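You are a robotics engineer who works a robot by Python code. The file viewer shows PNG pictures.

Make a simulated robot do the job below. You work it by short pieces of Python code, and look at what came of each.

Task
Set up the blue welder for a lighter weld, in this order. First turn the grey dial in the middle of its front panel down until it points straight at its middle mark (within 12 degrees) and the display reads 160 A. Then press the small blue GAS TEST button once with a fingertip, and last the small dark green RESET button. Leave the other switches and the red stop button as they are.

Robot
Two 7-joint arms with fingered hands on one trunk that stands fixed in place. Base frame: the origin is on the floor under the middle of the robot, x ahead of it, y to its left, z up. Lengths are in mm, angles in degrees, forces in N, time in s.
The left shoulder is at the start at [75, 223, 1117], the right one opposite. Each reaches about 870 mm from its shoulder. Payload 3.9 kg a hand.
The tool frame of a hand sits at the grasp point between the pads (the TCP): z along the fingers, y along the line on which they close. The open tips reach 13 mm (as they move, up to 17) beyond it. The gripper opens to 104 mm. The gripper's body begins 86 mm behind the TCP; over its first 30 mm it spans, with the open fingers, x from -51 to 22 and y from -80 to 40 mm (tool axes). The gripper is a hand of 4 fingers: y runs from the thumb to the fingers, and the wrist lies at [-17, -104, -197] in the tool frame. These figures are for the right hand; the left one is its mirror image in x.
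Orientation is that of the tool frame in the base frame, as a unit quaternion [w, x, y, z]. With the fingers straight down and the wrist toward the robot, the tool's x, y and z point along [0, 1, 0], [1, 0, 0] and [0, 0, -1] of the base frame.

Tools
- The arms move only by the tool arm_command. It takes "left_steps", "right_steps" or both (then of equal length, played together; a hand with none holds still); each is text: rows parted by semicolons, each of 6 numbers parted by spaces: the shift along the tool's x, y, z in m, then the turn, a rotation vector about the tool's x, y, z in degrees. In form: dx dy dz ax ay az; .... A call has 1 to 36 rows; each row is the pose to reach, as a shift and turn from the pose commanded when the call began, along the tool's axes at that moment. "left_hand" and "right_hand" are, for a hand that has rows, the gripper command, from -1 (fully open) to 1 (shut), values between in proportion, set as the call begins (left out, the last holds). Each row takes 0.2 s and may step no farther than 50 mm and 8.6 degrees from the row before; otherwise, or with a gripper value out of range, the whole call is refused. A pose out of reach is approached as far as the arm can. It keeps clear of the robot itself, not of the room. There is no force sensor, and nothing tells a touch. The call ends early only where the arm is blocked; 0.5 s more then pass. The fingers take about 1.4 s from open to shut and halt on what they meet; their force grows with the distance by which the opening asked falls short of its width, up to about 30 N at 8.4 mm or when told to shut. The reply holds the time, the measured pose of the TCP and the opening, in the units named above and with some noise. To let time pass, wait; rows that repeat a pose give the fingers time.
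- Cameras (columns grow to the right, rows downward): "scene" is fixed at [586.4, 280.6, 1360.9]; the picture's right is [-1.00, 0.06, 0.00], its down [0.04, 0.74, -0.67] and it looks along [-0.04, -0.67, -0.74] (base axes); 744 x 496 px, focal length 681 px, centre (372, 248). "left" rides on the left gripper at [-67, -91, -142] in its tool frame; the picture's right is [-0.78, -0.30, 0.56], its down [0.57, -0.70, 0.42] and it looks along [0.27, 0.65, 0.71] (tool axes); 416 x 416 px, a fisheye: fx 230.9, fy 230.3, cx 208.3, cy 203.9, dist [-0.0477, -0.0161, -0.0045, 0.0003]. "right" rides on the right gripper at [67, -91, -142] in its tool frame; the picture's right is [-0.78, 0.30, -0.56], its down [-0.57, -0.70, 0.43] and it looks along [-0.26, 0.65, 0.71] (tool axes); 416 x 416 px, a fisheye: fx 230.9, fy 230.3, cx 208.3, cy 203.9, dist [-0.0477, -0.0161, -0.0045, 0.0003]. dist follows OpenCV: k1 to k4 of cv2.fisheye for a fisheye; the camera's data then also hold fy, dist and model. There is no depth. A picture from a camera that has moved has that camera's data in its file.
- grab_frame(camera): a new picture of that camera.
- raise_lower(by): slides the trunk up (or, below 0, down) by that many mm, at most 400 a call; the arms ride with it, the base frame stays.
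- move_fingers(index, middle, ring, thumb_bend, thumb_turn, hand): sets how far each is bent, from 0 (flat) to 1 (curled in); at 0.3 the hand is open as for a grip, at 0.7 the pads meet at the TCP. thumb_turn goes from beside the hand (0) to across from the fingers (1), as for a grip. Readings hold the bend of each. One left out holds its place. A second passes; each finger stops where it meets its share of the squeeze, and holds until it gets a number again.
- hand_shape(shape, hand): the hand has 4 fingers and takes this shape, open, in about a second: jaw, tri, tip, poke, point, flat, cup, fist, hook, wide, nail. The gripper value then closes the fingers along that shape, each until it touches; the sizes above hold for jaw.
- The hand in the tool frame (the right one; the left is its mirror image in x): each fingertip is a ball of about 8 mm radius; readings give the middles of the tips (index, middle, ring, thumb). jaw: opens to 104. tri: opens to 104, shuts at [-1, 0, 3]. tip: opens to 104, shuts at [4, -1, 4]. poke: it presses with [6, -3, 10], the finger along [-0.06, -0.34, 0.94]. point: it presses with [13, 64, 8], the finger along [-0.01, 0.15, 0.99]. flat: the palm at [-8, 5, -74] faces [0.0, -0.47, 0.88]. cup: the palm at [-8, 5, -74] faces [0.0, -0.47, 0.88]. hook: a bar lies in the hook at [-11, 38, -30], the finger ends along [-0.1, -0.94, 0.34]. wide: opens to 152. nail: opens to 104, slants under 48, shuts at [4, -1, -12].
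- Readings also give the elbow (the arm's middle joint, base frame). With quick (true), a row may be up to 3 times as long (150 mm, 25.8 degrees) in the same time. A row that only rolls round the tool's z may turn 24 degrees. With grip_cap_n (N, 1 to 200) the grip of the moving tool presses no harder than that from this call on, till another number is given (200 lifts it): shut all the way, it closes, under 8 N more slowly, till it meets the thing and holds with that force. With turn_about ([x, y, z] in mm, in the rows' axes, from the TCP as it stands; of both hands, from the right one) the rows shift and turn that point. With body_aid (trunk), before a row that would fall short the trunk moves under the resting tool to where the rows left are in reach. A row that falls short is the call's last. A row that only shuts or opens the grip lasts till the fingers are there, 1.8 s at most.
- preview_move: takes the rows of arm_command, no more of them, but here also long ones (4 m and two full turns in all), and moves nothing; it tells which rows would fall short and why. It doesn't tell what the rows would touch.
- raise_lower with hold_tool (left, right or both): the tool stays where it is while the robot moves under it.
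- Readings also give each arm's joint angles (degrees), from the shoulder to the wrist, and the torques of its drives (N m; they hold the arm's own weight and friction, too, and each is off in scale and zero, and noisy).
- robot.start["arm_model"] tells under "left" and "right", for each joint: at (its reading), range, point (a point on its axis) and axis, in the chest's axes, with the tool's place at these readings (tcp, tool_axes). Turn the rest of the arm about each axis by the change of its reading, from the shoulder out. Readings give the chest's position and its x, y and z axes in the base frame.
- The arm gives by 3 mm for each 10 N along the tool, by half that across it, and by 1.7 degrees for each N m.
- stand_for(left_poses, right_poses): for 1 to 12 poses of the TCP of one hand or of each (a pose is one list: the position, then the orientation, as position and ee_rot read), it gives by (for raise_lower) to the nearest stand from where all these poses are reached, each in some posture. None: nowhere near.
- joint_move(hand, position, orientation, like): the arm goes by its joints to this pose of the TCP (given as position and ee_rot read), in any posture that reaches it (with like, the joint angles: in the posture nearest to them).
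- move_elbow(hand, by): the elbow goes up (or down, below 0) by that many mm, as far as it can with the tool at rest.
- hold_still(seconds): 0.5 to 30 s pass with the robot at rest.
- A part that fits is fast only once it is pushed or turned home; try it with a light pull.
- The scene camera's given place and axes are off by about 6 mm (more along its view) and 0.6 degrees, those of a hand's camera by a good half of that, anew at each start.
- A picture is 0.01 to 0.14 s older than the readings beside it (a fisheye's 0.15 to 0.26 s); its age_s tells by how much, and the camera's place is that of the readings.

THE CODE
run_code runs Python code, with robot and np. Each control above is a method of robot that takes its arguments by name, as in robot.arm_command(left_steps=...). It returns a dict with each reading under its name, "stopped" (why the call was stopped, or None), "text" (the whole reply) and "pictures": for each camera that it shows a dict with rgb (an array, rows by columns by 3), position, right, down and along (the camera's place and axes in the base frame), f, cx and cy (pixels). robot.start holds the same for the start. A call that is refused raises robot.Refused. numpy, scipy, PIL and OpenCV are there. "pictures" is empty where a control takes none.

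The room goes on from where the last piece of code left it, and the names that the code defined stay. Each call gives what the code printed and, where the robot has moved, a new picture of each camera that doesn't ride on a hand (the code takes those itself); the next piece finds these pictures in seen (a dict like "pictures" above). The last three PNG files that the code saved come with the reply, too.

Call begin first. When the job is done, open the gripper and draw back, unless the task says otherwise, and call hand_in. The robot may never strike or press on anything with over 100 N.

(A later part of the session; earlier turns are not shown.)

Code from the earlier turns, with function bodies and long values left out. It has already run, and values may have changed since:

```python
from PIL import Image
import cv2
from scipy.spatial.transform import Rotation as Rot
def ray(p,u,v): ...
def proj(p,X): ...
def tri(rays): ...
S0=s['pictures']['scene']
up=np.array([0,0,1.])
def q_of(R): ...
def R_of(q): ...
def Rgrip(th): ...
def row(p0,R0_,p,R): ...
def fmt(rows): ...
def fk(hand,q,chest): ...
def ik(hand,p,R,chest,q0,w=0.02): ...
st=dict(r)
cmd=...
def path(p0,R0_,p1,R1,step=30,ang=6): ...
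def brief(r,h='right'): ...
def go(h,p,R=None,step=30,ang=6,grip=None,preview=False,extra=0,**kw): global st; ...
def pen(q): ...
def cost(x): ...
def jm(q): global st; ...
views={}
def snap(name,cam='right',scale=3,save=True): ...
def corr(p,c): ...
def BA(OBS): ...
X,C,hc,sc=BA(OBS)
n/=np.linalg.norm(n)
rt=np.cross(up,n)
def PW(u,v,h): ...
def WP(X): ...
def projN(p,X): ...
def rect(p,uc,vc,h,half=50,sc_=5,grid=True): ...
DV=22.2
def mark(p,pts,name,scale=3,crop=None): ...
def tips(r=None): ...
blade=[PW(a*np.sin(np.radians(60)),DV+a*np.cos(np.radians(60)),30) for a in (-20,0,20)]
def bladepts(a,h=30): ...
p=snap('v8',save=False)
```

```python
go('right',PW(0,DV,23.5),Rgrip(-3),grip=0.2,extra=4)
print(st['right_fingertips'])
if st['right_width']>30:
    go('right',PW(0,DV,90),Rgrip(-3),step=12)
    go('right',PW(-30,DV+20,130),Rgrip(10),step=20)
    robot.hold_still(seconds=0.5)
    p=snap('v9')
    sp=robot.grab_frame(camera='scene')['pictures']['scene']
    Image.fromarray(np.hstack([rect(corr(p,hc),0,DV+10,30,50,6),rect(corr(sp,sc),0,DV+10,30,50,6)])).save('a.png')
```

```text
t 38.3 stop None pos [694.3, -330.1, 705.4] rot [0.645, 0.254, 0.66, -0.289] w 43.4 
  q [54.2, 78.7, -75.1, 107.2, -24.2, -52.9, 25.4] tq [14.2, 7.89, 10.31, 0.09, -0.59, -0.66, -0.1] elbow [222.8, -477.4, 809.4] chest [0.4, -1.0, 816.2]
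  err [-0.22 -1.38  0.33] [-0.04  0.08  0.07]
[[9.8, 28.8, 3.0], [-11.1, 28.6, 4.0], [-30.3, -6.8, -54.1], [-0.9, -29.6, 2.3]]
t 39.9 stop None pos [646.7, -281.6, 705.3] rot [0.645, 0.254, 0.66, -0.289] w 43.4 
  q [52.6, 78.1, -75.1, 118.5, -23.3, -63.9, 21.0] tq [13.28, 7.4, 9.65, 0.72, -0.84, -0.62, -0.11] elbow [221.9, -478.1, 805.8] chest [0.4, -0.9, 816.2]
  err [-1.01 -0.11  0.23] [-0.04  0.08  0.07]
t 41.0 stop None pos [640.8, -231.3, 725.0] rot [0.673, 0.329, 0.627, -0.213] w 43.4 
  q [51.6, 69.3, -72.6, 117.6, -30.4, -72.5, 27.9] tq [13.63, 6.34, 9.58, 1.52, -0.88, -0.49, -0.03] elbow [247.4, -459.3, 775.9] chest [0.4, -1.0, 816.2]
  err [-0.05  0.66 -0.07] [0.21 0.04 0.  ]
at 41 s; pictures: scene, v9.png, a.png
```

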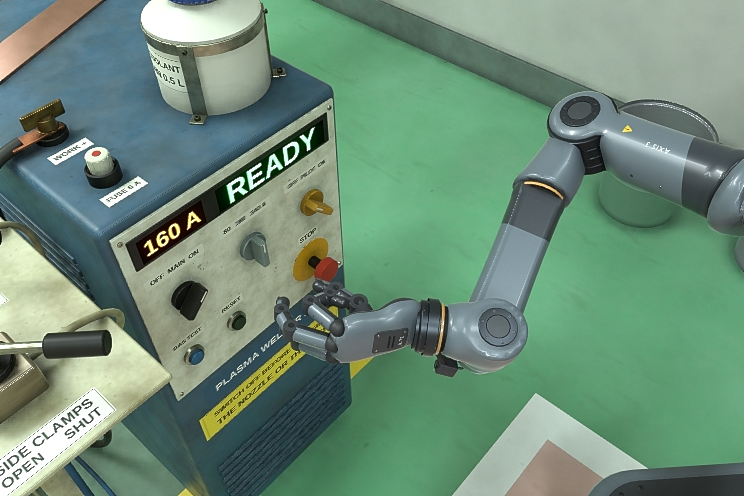

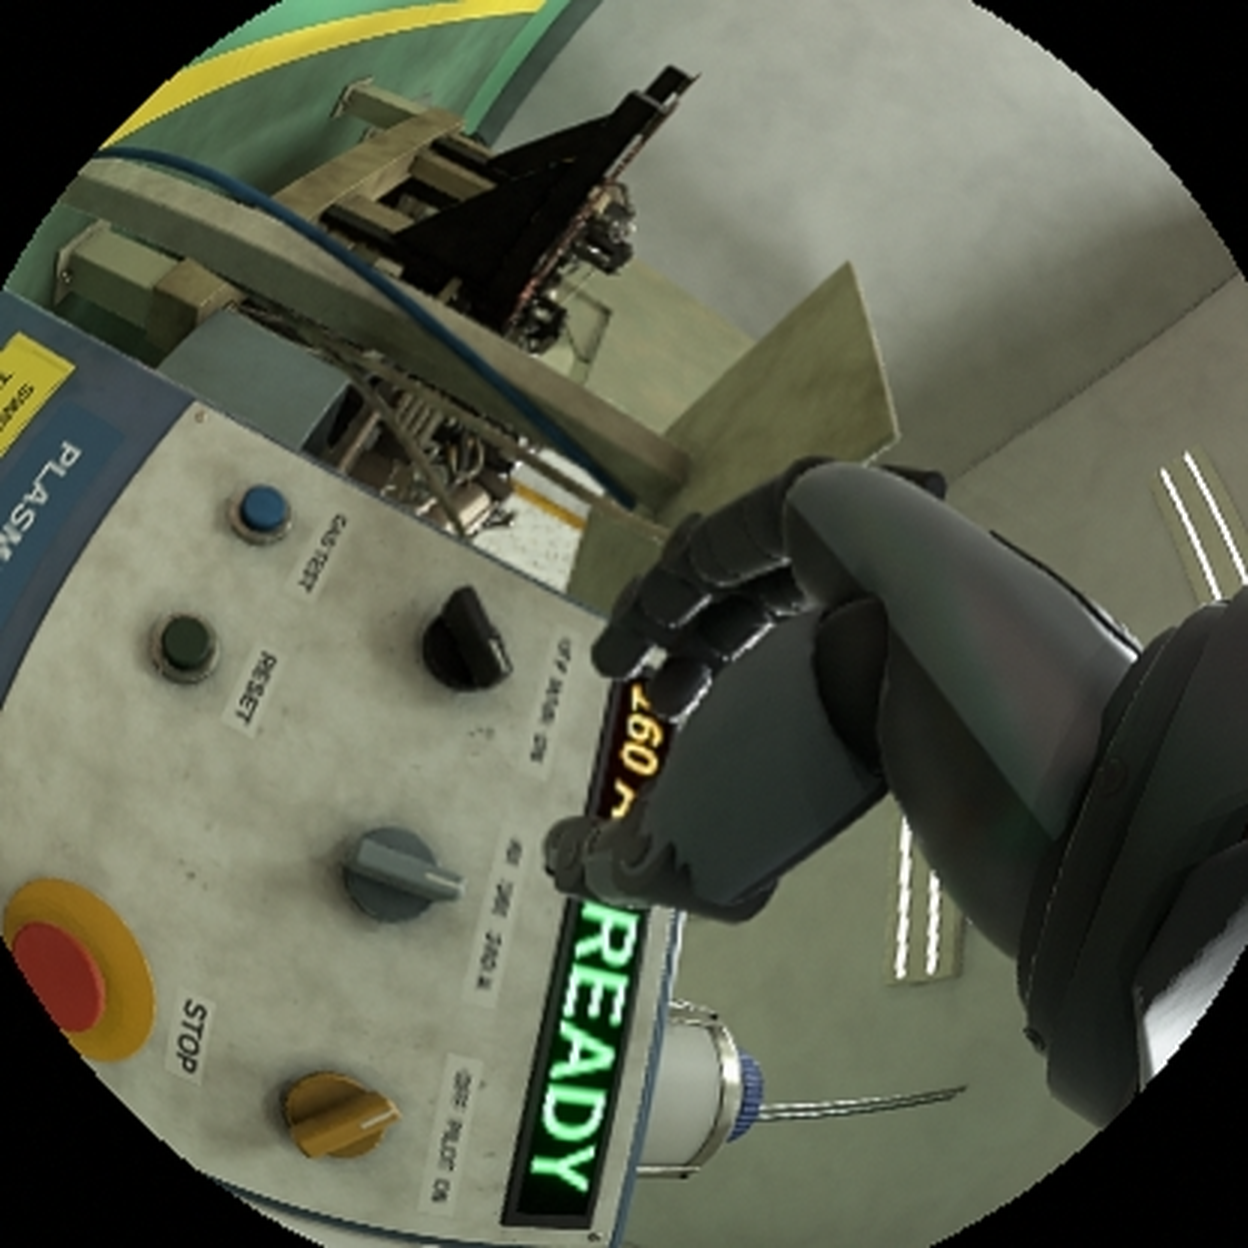

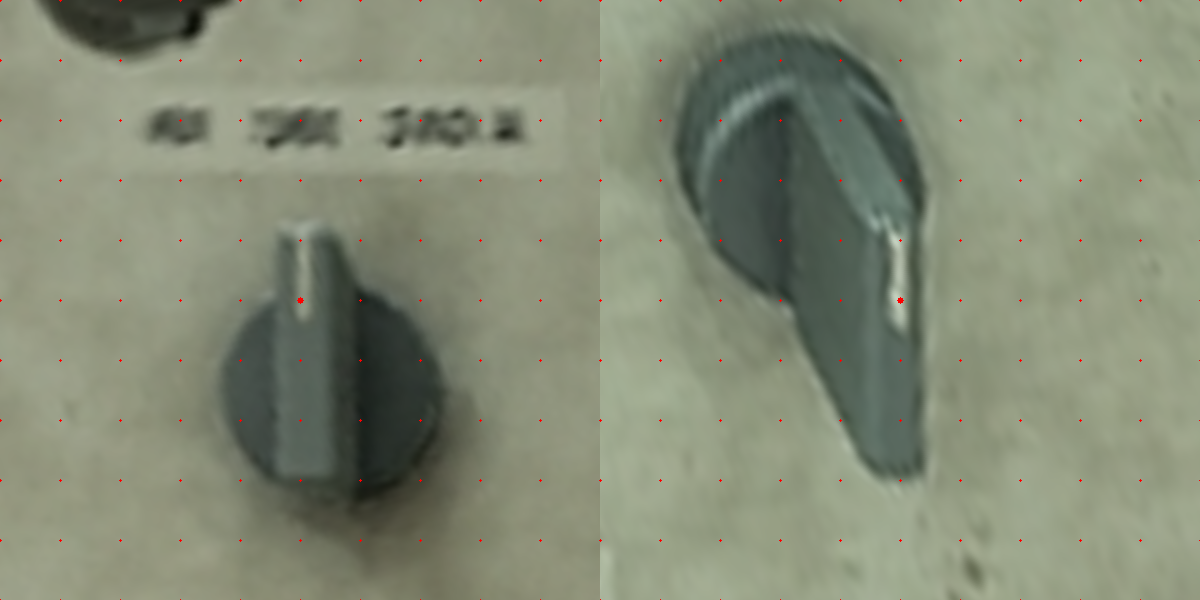

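```python
r=robot.hand_shape(shape='poke',hand='right');st=r;print(r['right_fingertips'],r['right_width'],r['right_bend'])
C['v9']=corr(views['v9'],hc)
Image.fromarray(np.vstack([np.hstack([rect(C[v],u,-93,8,20,8) for v in ['v0','v1','v3','v9','S']]) for u in (-125,-50)])).save('a.png')
```

```text
[[6.6, -1.2, 3.2], [-10.9, -2.9, -40.6], [-30.3, -7.6, -50.9], [18.1, 1.5, -33.5]] 0.0 [0.72, 0.9, 0.93, 1.0, 0.85]
at 43 s; pictures: scene, a.png
```

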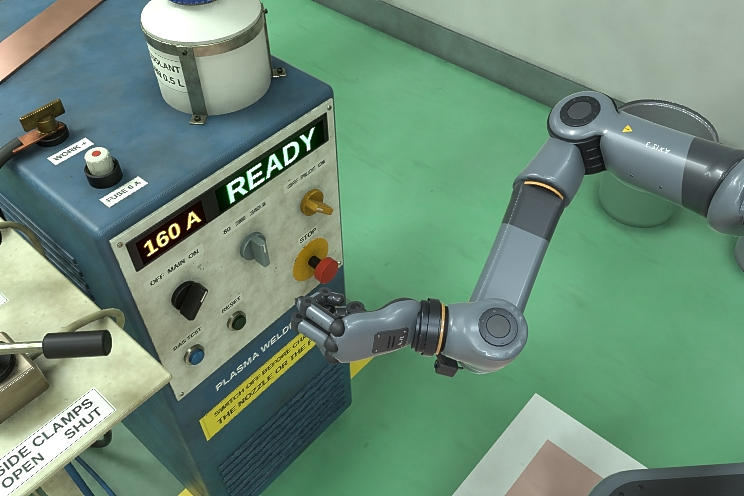

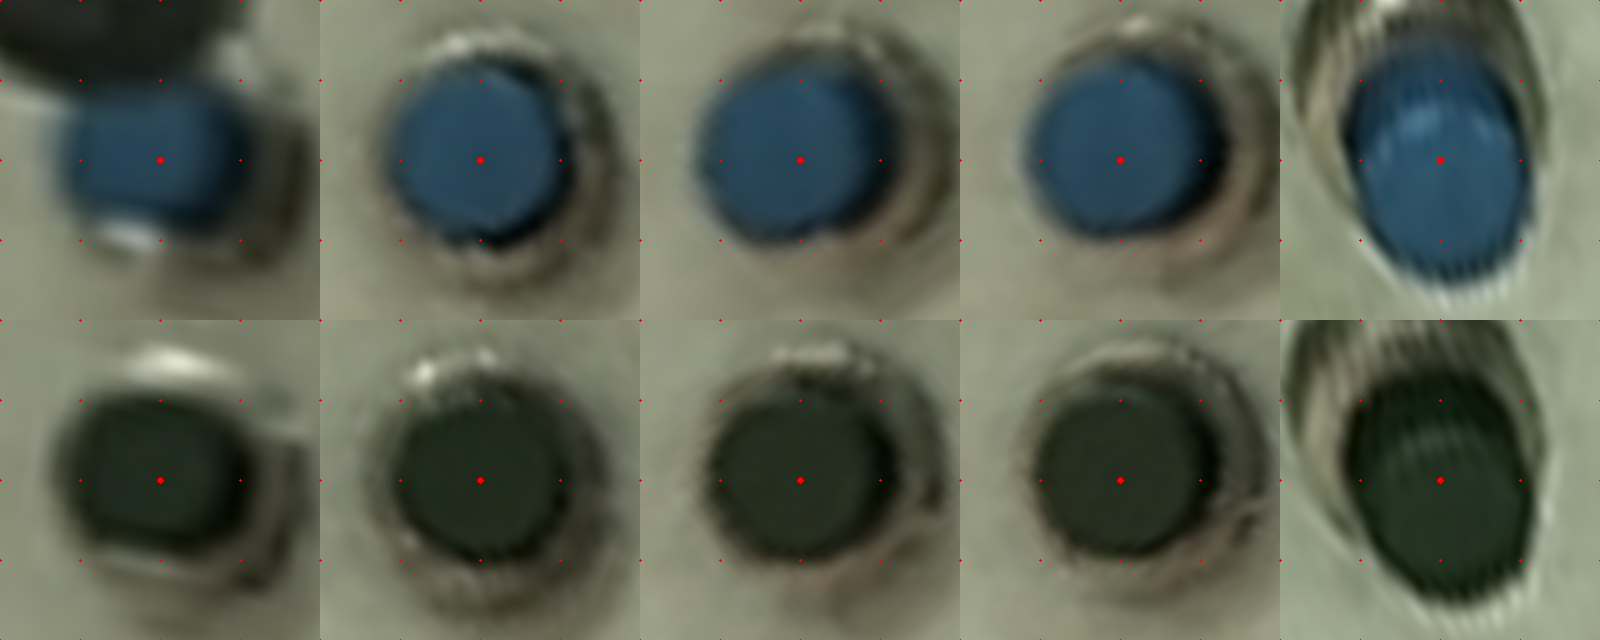

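```python
tipc=np.array([6.6,-1.2,3.2])
Rp=Rgrip(20)@Rot.from_rotvec([-10,0,0],degrees=True).as_matrix()
print('finger dir in panel axes',(Rp@np.array([-.06,-.34,.94]))@np.column_stack([rt,up,n]))
def poke(u,v,h): return PW(u,v,h+8)-Rp@tipc   # h: height of the front of the fingertip
GAS=(-125.2,-92.3);RES=(-50,-92.5)
p0,R0_=cmd['right']
pv=robot.preview_move(right_steps=fmt([row(p0,R0_,q,Rp) for q in (poke(*GAS,80),poke(*GAS,36),poke(*GAS,-5),poke(*GAS,50),poke(*RES,50),poke(*RES,-5))]))['text'];print(pv)
if pv.startswith('every'):
    go('right',poke(*GAS,90),Rp,step=20)
    go('right',poke(*GAS,36),Rp,step=12)
    st=robot.hold_still(seconds=0.5)
    p=snap('v10',save=False)
    mark(corr(p,hc),[PW(*GAS,11),tips()[0]],'a.png',5,(60,140,290,370))
    print(WP(tips()))
    sp=robot.grab_frame(camera='scene')['pictures']['scene']
    mark(corr(sp,sc),[PW(*GAS,11),tips()[0]],'b.png',6,(150,280,330,420))
```

```text
finger dir in panel axes [ 0.18 -0.   -0.98]
every row is in reach
right fingertips at the last pose, as now bent (base frame): [[745.0, -308.0, 590.0], [704.0, -288.0, 604.0], [689.0, -290.0, 620.0], [718.0, -283.0, 579.0]]
t 45.4 stop None pos [726.9, -185.5, 596.5] rot [0.72, 0.317, 0.608, -0.103] w 0.0 
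  q [50.6, 47.7, -80.5, 78.5, -57.9, -61.8, 59.9] tq [16.95, 6.49, 9.32, 1.89, -0.1, -0.83, -0.13] elbow [294.9, -386.8, 700.9] chest [0.3, -0.9, 816.6]
  err [-0.54  0.96 -0.48] [-0.25  0.21  0.15]
t 46.9 stop None pos [764.5, -224.9, 596.2] rot [0.72, 0.317, 0.608, -0.103] w 0.0 
  q [52.6, 47.8, -80.4, 69.2, -61.0, -55.8, 68.1] tq [17.33, 7.19, 8.66, 0.93, 0.04, -0.98, -0.06] elbow [299.8, -384.3, 713.4] chest [0.4, -0.9, 816.6]
  err [-0.96 -0.09 -0.78] [-0.25  0.21  0.15]
[[-125.21  -93.25   44.86]
 [-108.26  -80.49   92.44]
 [ -96.72  -63.69  100.54]
 [-115.06  -97.28   87.1 ]]
at 47 s; pictures: scene, a.png, b.png
```

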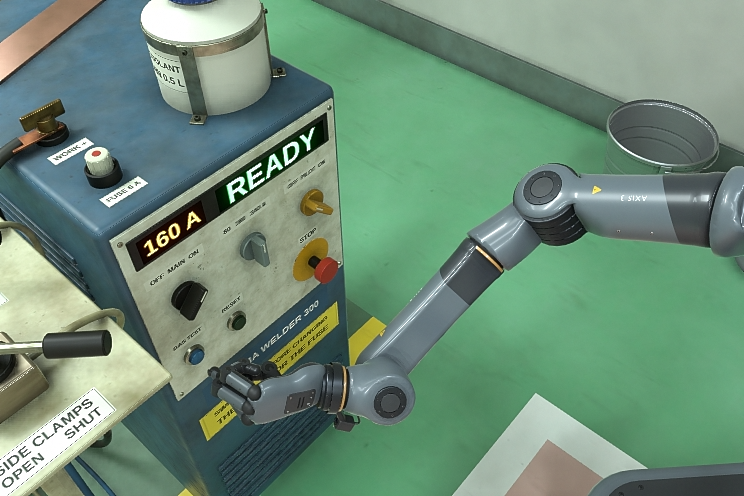

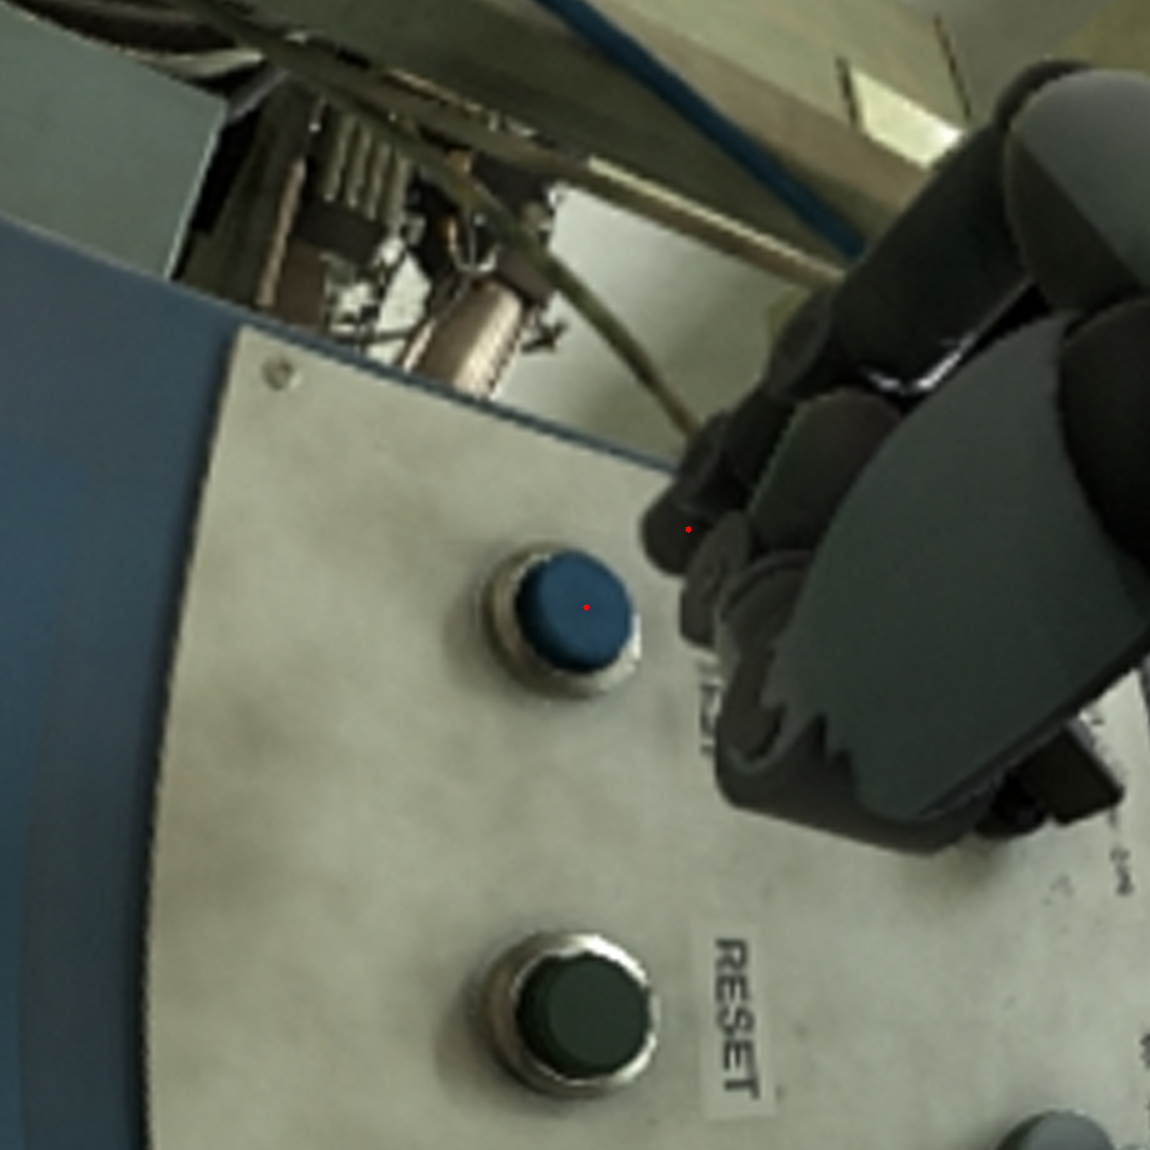

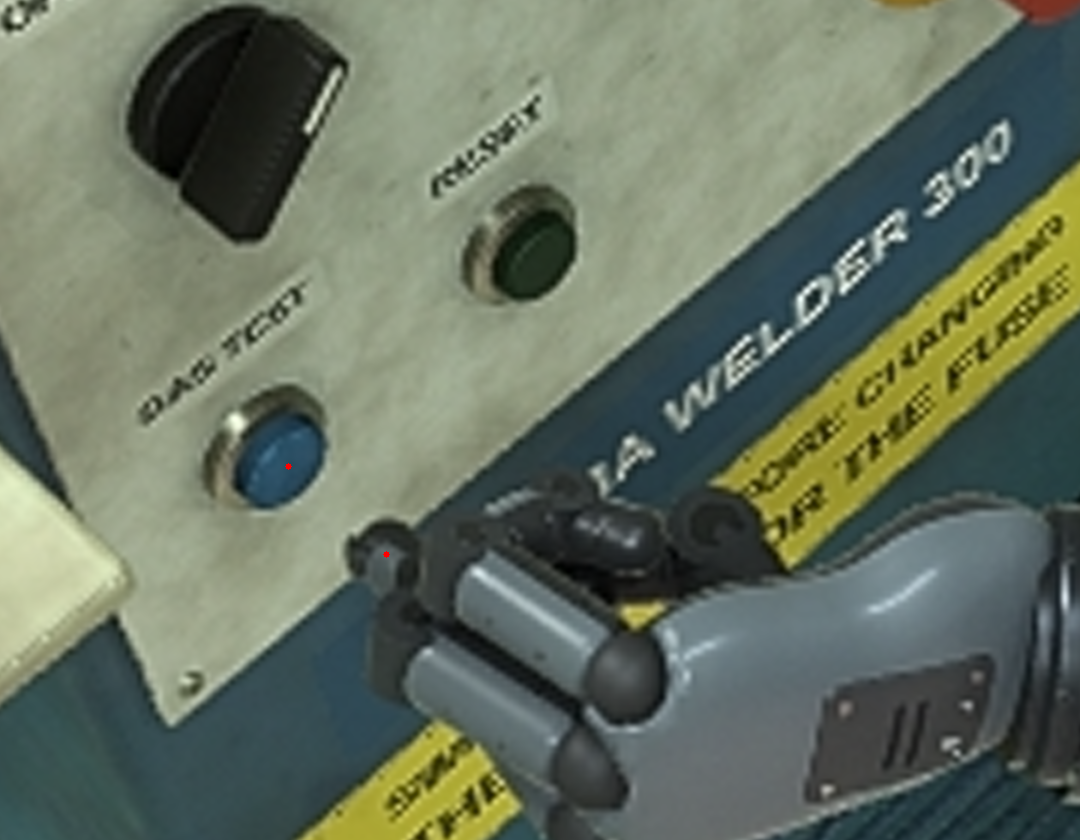

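```python
def look(B,box):
    global st
    p=robot.grab_frame(camera='right')['pictures']['right']
    sp=robot.grab_frame(camera='scene')['pictures']['scene']
    a=cv2.resize(p['rgb'][205:295,150:240],(630,630),interpolation=cv2.INTER_CUBIC)
    b=cv2.resize(sp['rgb'][box[1]:box[1]+70,box[0]:box[0]+70],(630,630),interpolation=cv2.INTER_CUBIC)
    return np.hstack([a,b])
go('right',poke(*GAS,16),Rp,step=5)
st=robot.hold_still(seconds=0.5);print(WP(tips())[0],st['right_fingertips'][0],st['right_joint torques'])
i1=look(GAS,(165,320))
go('right',poke(*GAS,3.5),Rp,step=3)
print(WP(tips())[0],st['right_fingertips'][0])
i2=look(GAS,(165,320))
Image.fromarray(np.vstack([i1,i2])).save('a.png')
```

```text
t 48.8 stop None pos [779.6, -239.0, 598.5] rot [0.72, 0.317, 0.608, -0.103] w 0.0 
  q [54.1, 47.5, -81.6, 65.0, -61.8, -53.9, 71.9] tq [17.68, 7.2, 8.87, 0.69, 0.16, -1.1, -0.13] elbow [301.4, -378.3, 716.8] chest [0.9, 1.0, 816.8]
  err [0.06 0.01 1.52] [-0.25  0.21  0.15]
[-126.16  -90.94   24.34] [6.8, -0.2, 3.2] [17.98, 7.51, 8.77, 0.55, 0.11, -1.08, -0.09]
t 50.6 stop None pos [786.3, -244.3, 597.1] rot [0.72, 0.316, 0.609, -0.103] w 0.0 
  q [54.5, 47.1, -81.8, 62.9, -62.8, -52.8, 74.0] tq [18.19, 10.86, 9.59, -2.3, 1.14, -1.22, -0.22] elbow [305.6, -376.5, 717.7] chest [0.9, 1.6, 817.0]
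  err [-2.04  3.59  0.12] [-0.32  0.31  0.25]
[-127.24  -92.06   15.67] [6.8, -0.2, 3.2]
at 51 s; pictures: scene, a.png
```

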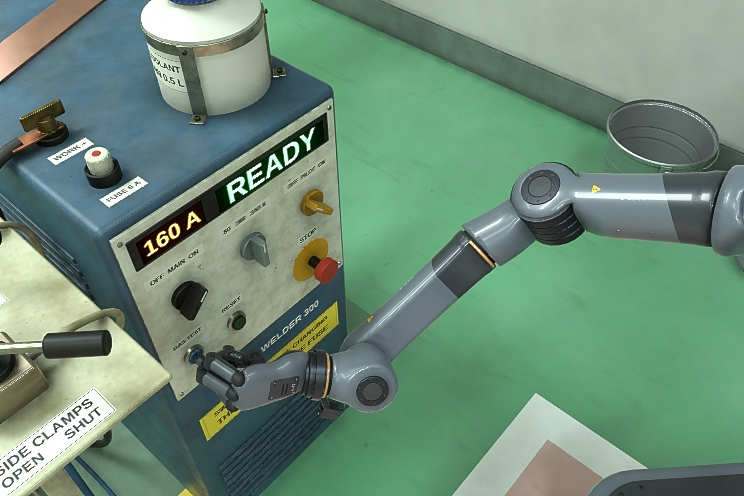

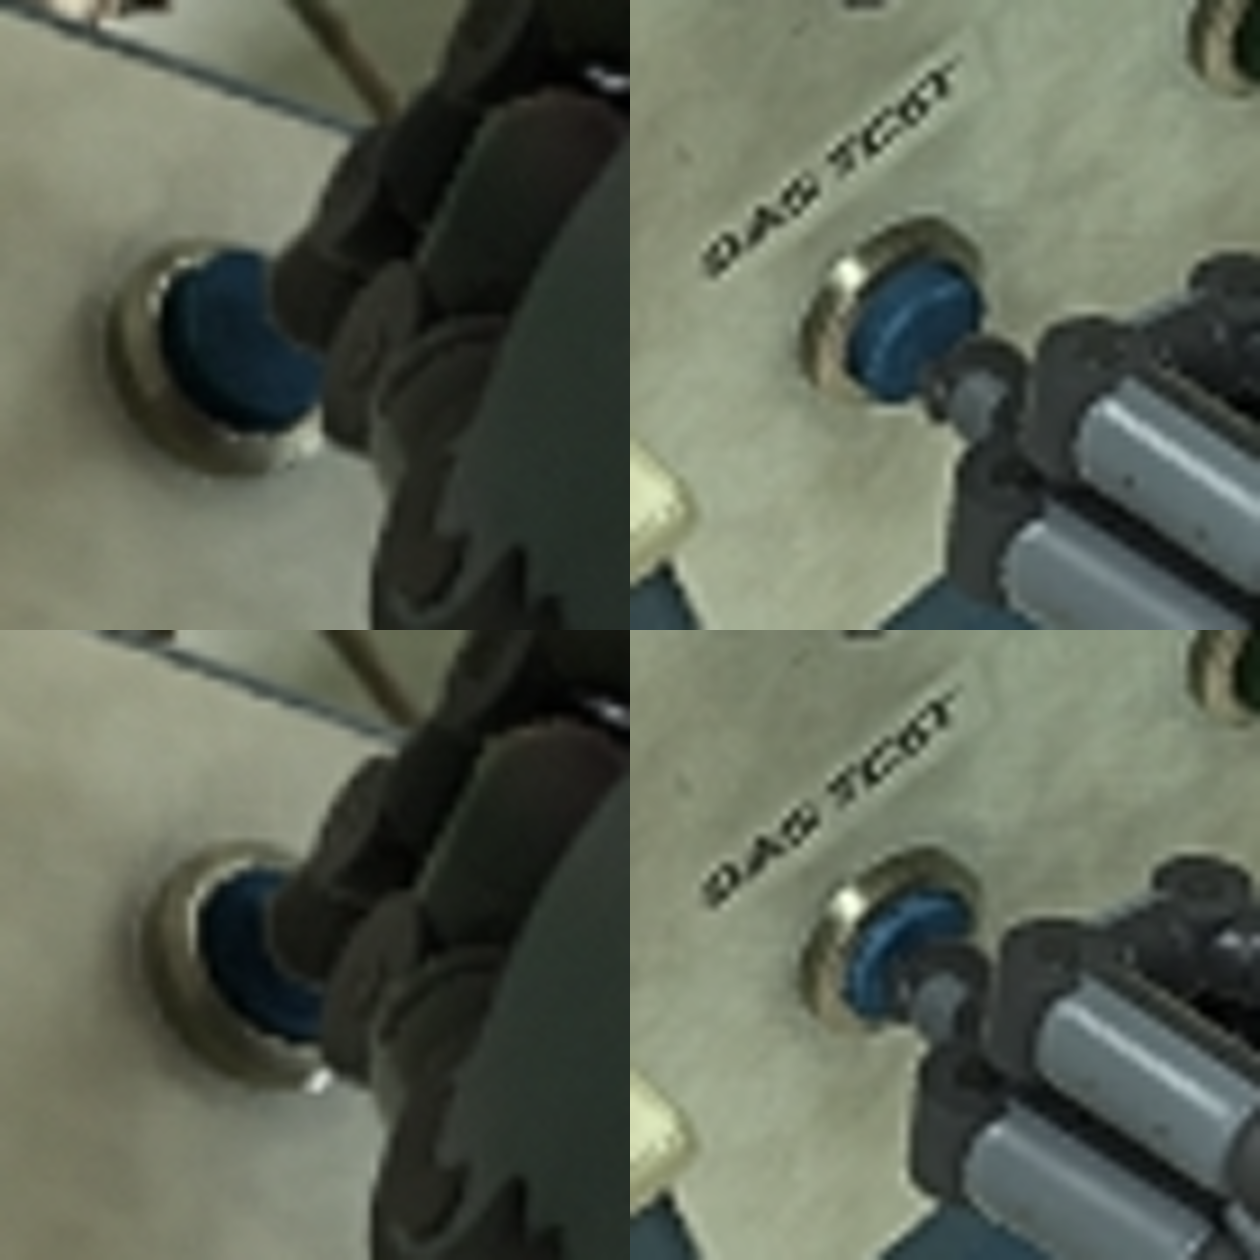

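```python
go('right',poke(*GAS,0.5),Rp,step=3)
print(WP(tips())[0],st['right_fingertips'][0])
i3=look(GAS,(165,320))
Image.fromarray(np.vstack([i2,i3])).save('a.png')
```

```text
t 51.1 stop None pos [786.4, -244.3, 597.2] rot [0.72, 0.316, 0.61, -0.101] w 0.0 
  q [54.6, 47.3, -81.8, 62.9, -63.0, -52.6, 74.3] tq [19.0, 13.24, 10.94, -4.42, 1.63, -1.66, -0.3] elbow [302.6, -377.3, 716.2] chest [0.8, 1.8, 816.9]
  err [-4.05  5.72  0.22] [-0.17  0.32  0.46]
[-127.33  -91.96   15.62] [6.8, -0.2, 3.2]
at 51 s; pictures: scene, a.png
```

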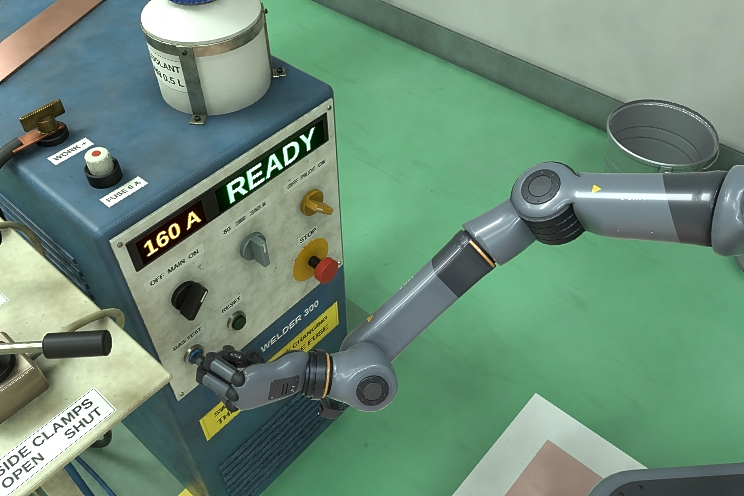

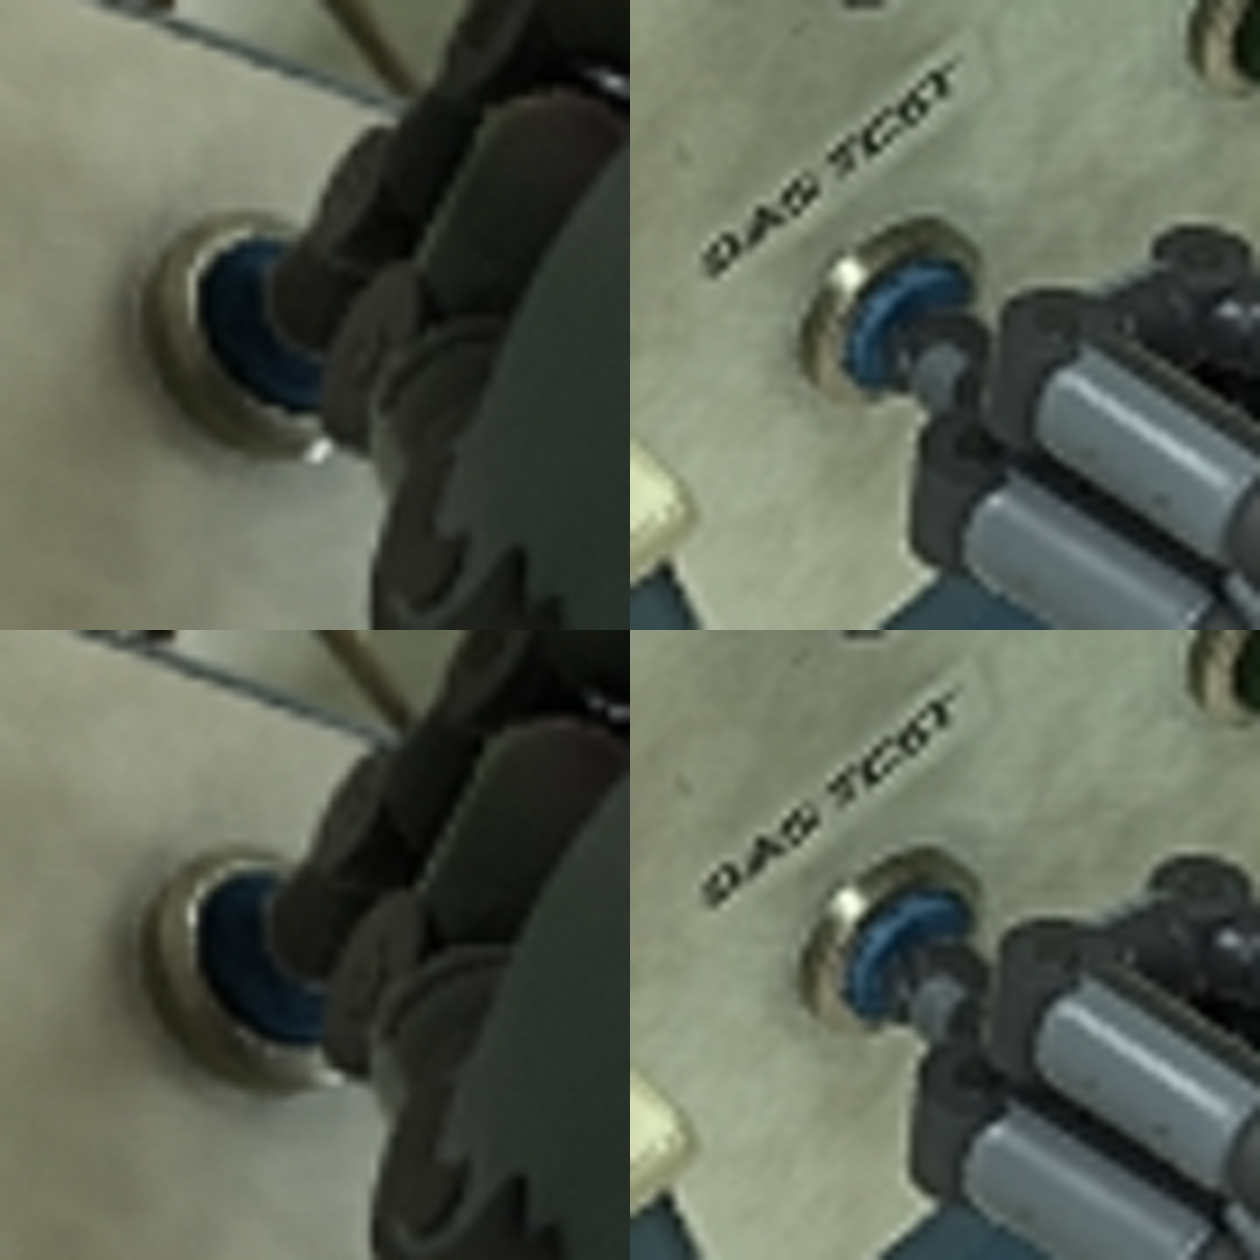

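```python
go('right',poke(*GAS,45),Rp,step=10)
go('right',poke(*RES,45),Rp,step=15)
go('right',poke(*RES,17),Rp,step=6)
st=robot.hold_still(seconds=0.5);print(WP(tips())[0],st['right_fingertips'][0],st['right_joint torques'])
i1=look(RES,(207,287))
p=snap('v11',save=False)
mark(corr(p,hc),[PW(*GAS,11),PW(*RES,11),tips()[0]],'b.png',3)
Image.fromarray(i1).save('a.png')
```

```text
t 52.6 stop None pos [759.4, -217.7, 598.4] rot [0.72, 0.318, 0.608, -0.103] w 0.0 
  q [52.1, 47.9, -80.1, 71.2, -60.2, -56.7, 66.2] tq [17.53, 6.73, 8.99, 0.75, -0.09, -1.03, -0.03] elbow [299.5, -383.6, 709.9] chest [-0.2, -0.1, 818.3]
  err [0.28 0.72 1.42] [-0.16  0.2   0.08]
t 54.3 stop None pos [705.7, -271.8, 596.5] rot [0.72, 0.318, 0.608, -0.103] w 0.0 
  q [47.3, 60.8, -80.9, 84.5, -62.3, -60.1, 68.6] tq [15.19, 8.26, 9.29, 1.26, -0.05, -1.15, -0.13] elbow [259.8, -436.4, 732.8] chest [0.2, -0.3, 817.4]
  err [-0.01 -0.45 -0.28] [-0.16  0.2   0.08]
t 55.5 stop None pos [725.5, -290.4, 595.7] rot [0.72, 0.318, 0.607, -0.104] w 0.0 
  q [48.3, 60.3, -80.6, 79.2, -64.0, -57.1, 72.9] tq [16.5, 8.68, 9.3, 0.48, 0.02, -1.01, -0.04] elbow [260.4, -433.3, 735.5] chest [0.2, -0.4, 817.4]
  err [ 0.08  0.84 -1.08] [-0.25  0.15 -0.04]
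[-51.54 -93.14  25.64] [6.8, -0.2, 3.2] [15.85, 8.74, 9.15, 0.76, 0.11, -1.12, -0.1]
at 56 s; pictures: scene, b.png, a.png
```

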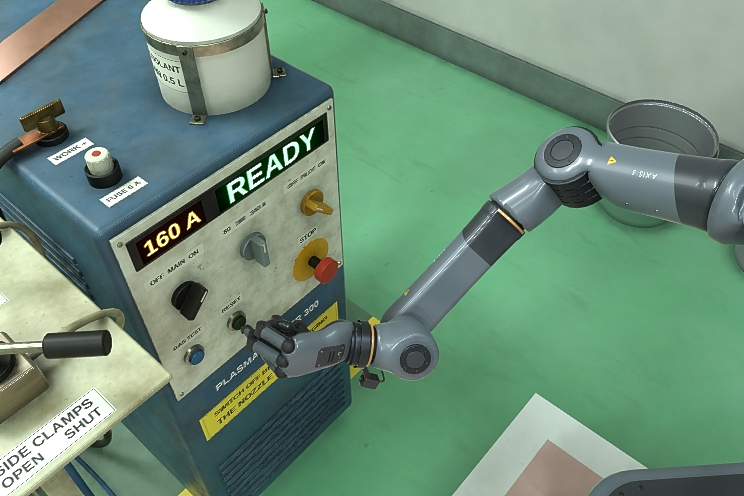

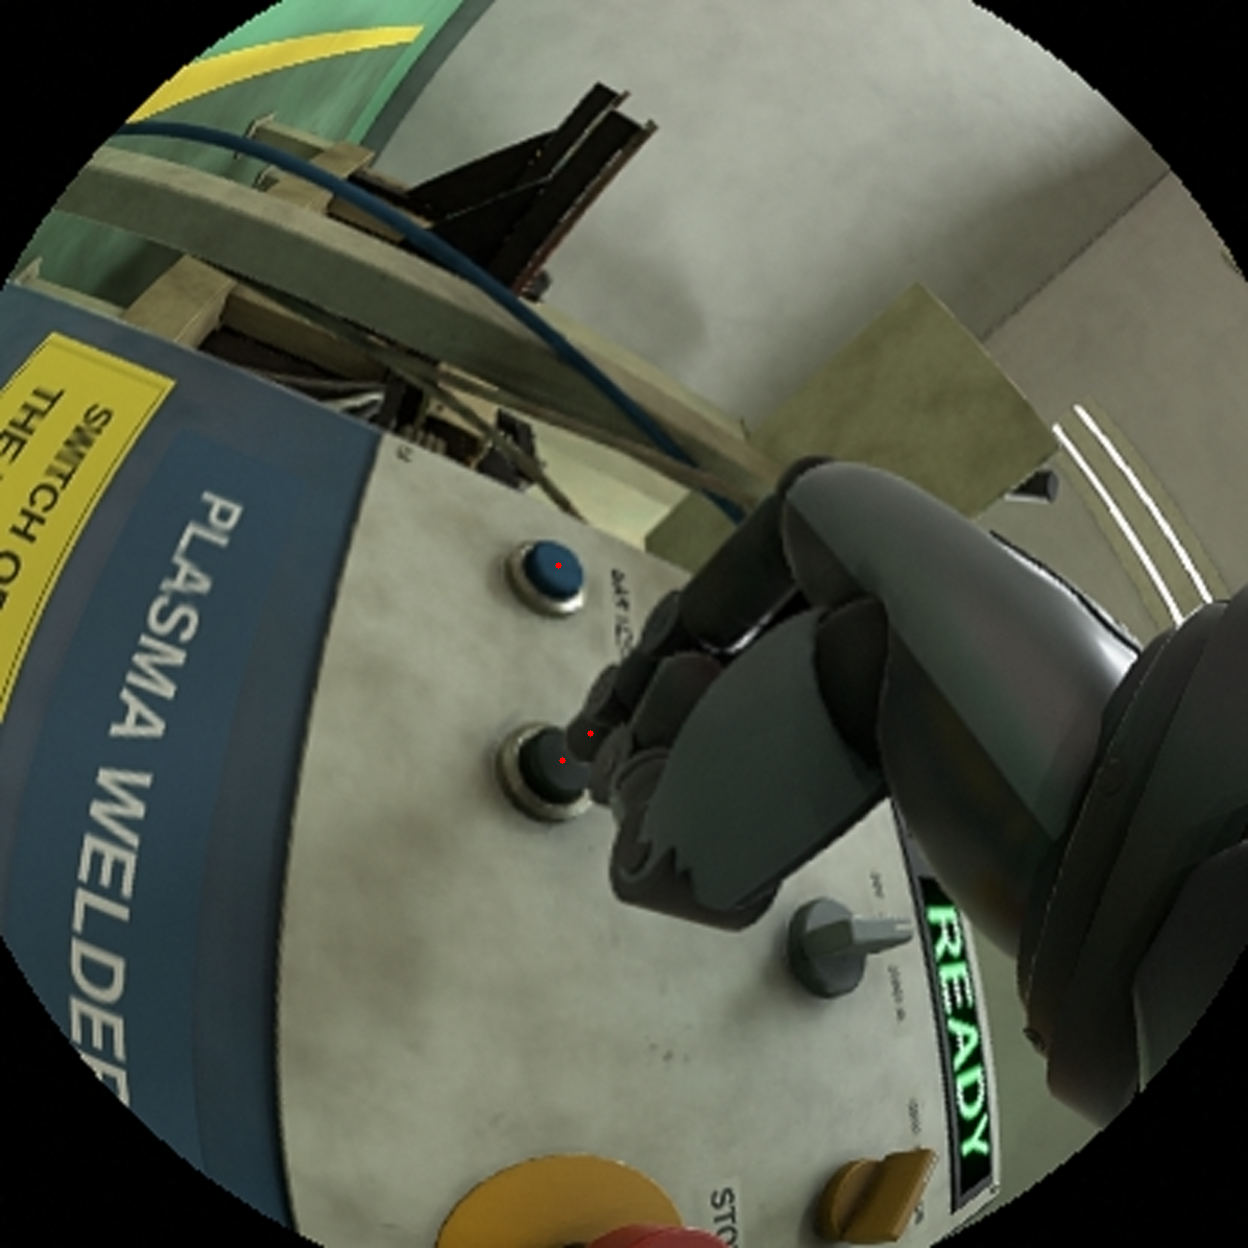

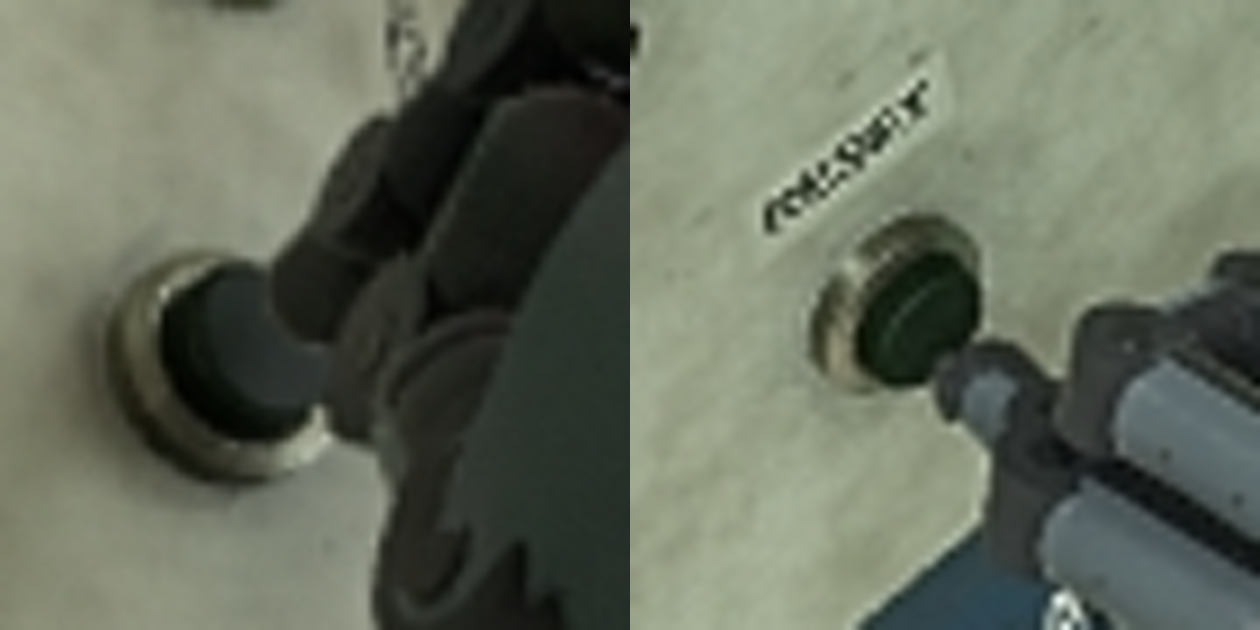

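```python
go('right',poke(RES[0]+1,RES[1],2.5),Rp,step=3)
print(WP(tips())[0],st['right_fingertips'][0])
i2=look(RES,(207,287))
Image.fromarray(np.vstack([i1,i2])).save('a.png')
```

```text
t 57.5 stop None pos [732.8, -295.8, 596.9] rot [0.719, 0.317, 0.61, -0.101] w 0.0 
  q [48.8, 60.2, -80.6, 77.0, -65.1, -55.6, 75.1] tq [16.45, 12.39, 10.67, -2.81, 1.34, -1.79, -0.36] elbow [261.4, -432.1, 732.2] chest [-0.3, 0.0, 817.4]
  err [-2.12  6.44  0.12] [-0.05  0.37  0.37]
[-53.01 -92.26  16.79] [6.8, -0.2, 3.2]
at 57 s; pictures: scene, a.png
```

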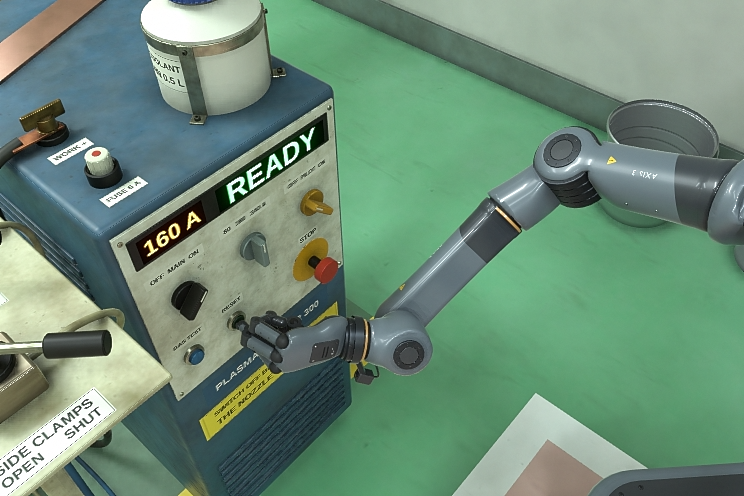

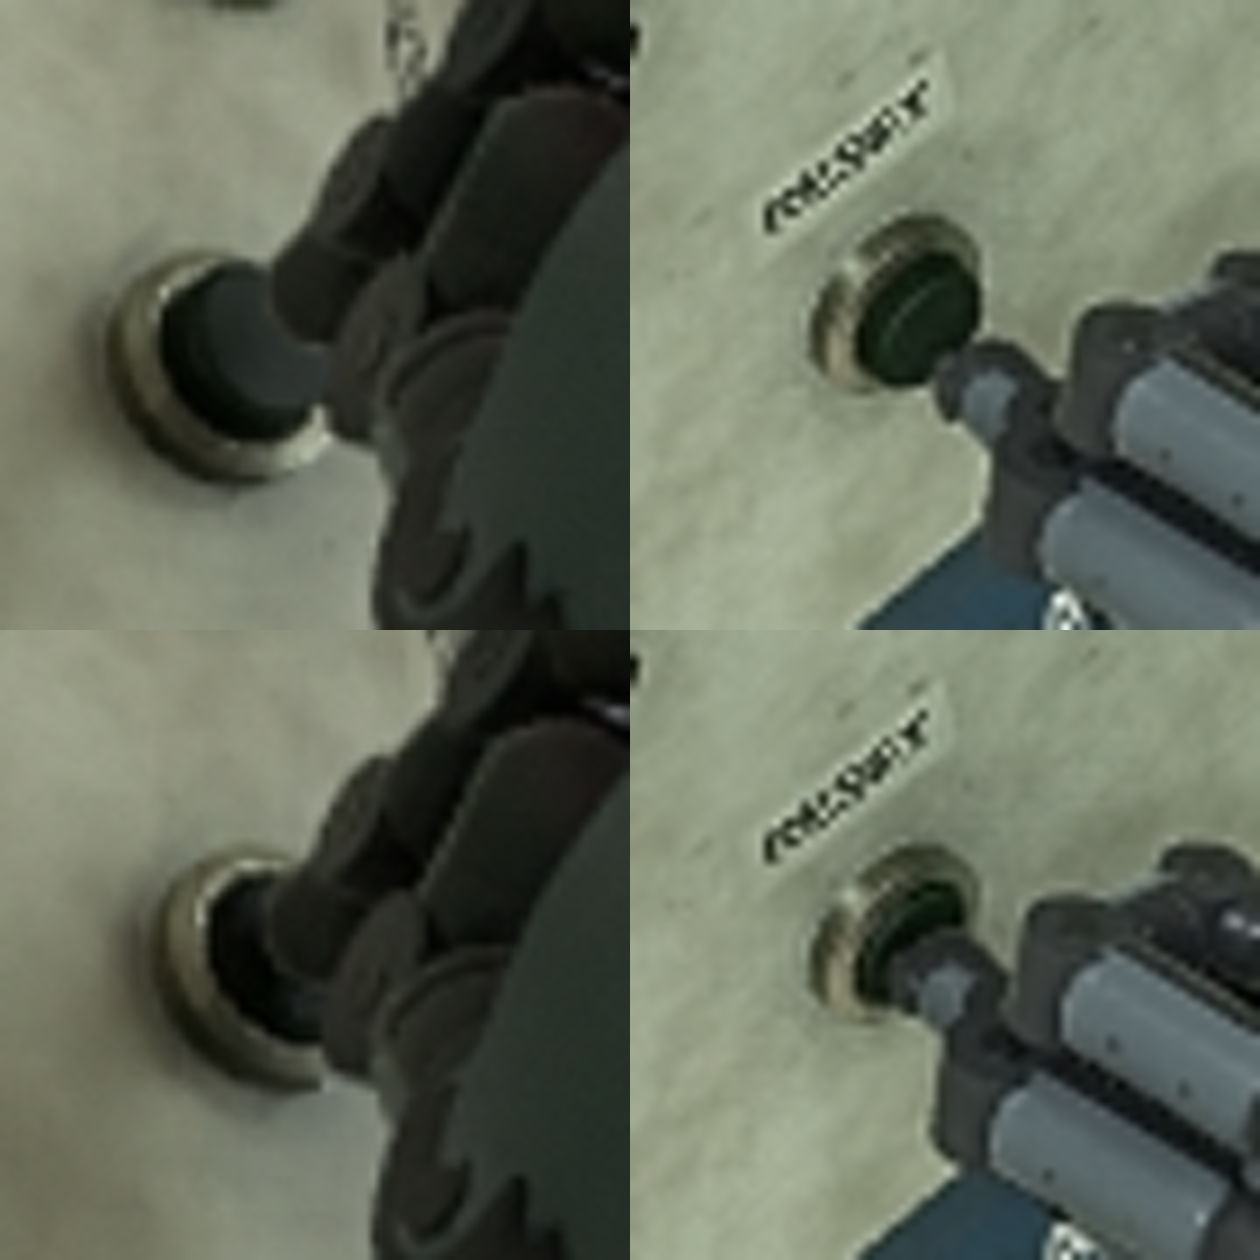

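```python
go('right',poke(RES[0]+1,RES[1],0.5),Rp,step=3)
print(WP(tips())[0],st['right_fingertips'][0])
i3=look(RES,(207,287))
Image.fromarray(np.vstack([i2,i3])).save('a.png')
go('right',poke(*RES,60),Rp,step=12)
go('right',PW(-30,0,190),Rgrip(25),step=20)
r=robot.hand_shape(shape='jaw',hand='right');st=r;print(r['right_width'])
st=robot.hold_still(seconds=1.5)
p=snap('v12')
sp=robot.grab_frame(camera='scene')['pictures']['scene']
Image.fromarray(np.hstack([S0['rgb'][90:410,100:380],sp['rgb'][90:410,100:380]])).resize((1680,960),Image.LANCZOS).save('b.png')
```

```text
t 58.2 stop None pos [733.3, -296.5, 595.5] rot [0.72, 0.316, 0.61, -0.099] w 0.0 
  q [48.9, 60.1, -80.6, 76.7, -65.3, -55.4, 75.5] tq [15.38, 14.39, 10.39, -4.24, 1.87, -1.74, -0.37] elbow [262.3, -431.6, 730.8] chest [-1.6, -0.5, 818.0]
  err [-3.03  7.16 -1.28] [-0.03  0.24  0.62]
[-52.58 -94.19  16.36] [7.2, -0.6, 2.7]
t 59.7 stop None pos [694.4, -260.9, 596.0] rot [0.72, 0.318, 0.608, -0.104] w 0.0 
  q [46.7, 60.7, -80.8, 86.9, -61.6, -61.7, 66.2] tq [14.59, 6.98, 9.09, 1.83, -0.06, -1.08, -0.13] elbow [256.6, -435.4, 731.1] chest [-1.5, 0.5, 816.5]
  err [-0.75 -0.2  -0.78] [-0.23  0.24 -0.  ]
t 61.8 stop None pos [596.4, -187.4, 683.7] rot [0.695, 0.407, 0.58, -0.124] w 0.0 
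  q [44.5, 58.8, -75.0, 115.1, -47.8, -84.4, 40.1] tq [12.86, 5.04, 8.71, 3.18, -0.85, -0.6, -0.11] elbow [254.2, -431.8, 714.1] chest [0.5, -0.9, 814.9]
  err [-2.22  1.94  0.83] [0.11 0.19 0.08]
92.5
at 64 s; pictures: scene, a.png, v12.png, b.png
```

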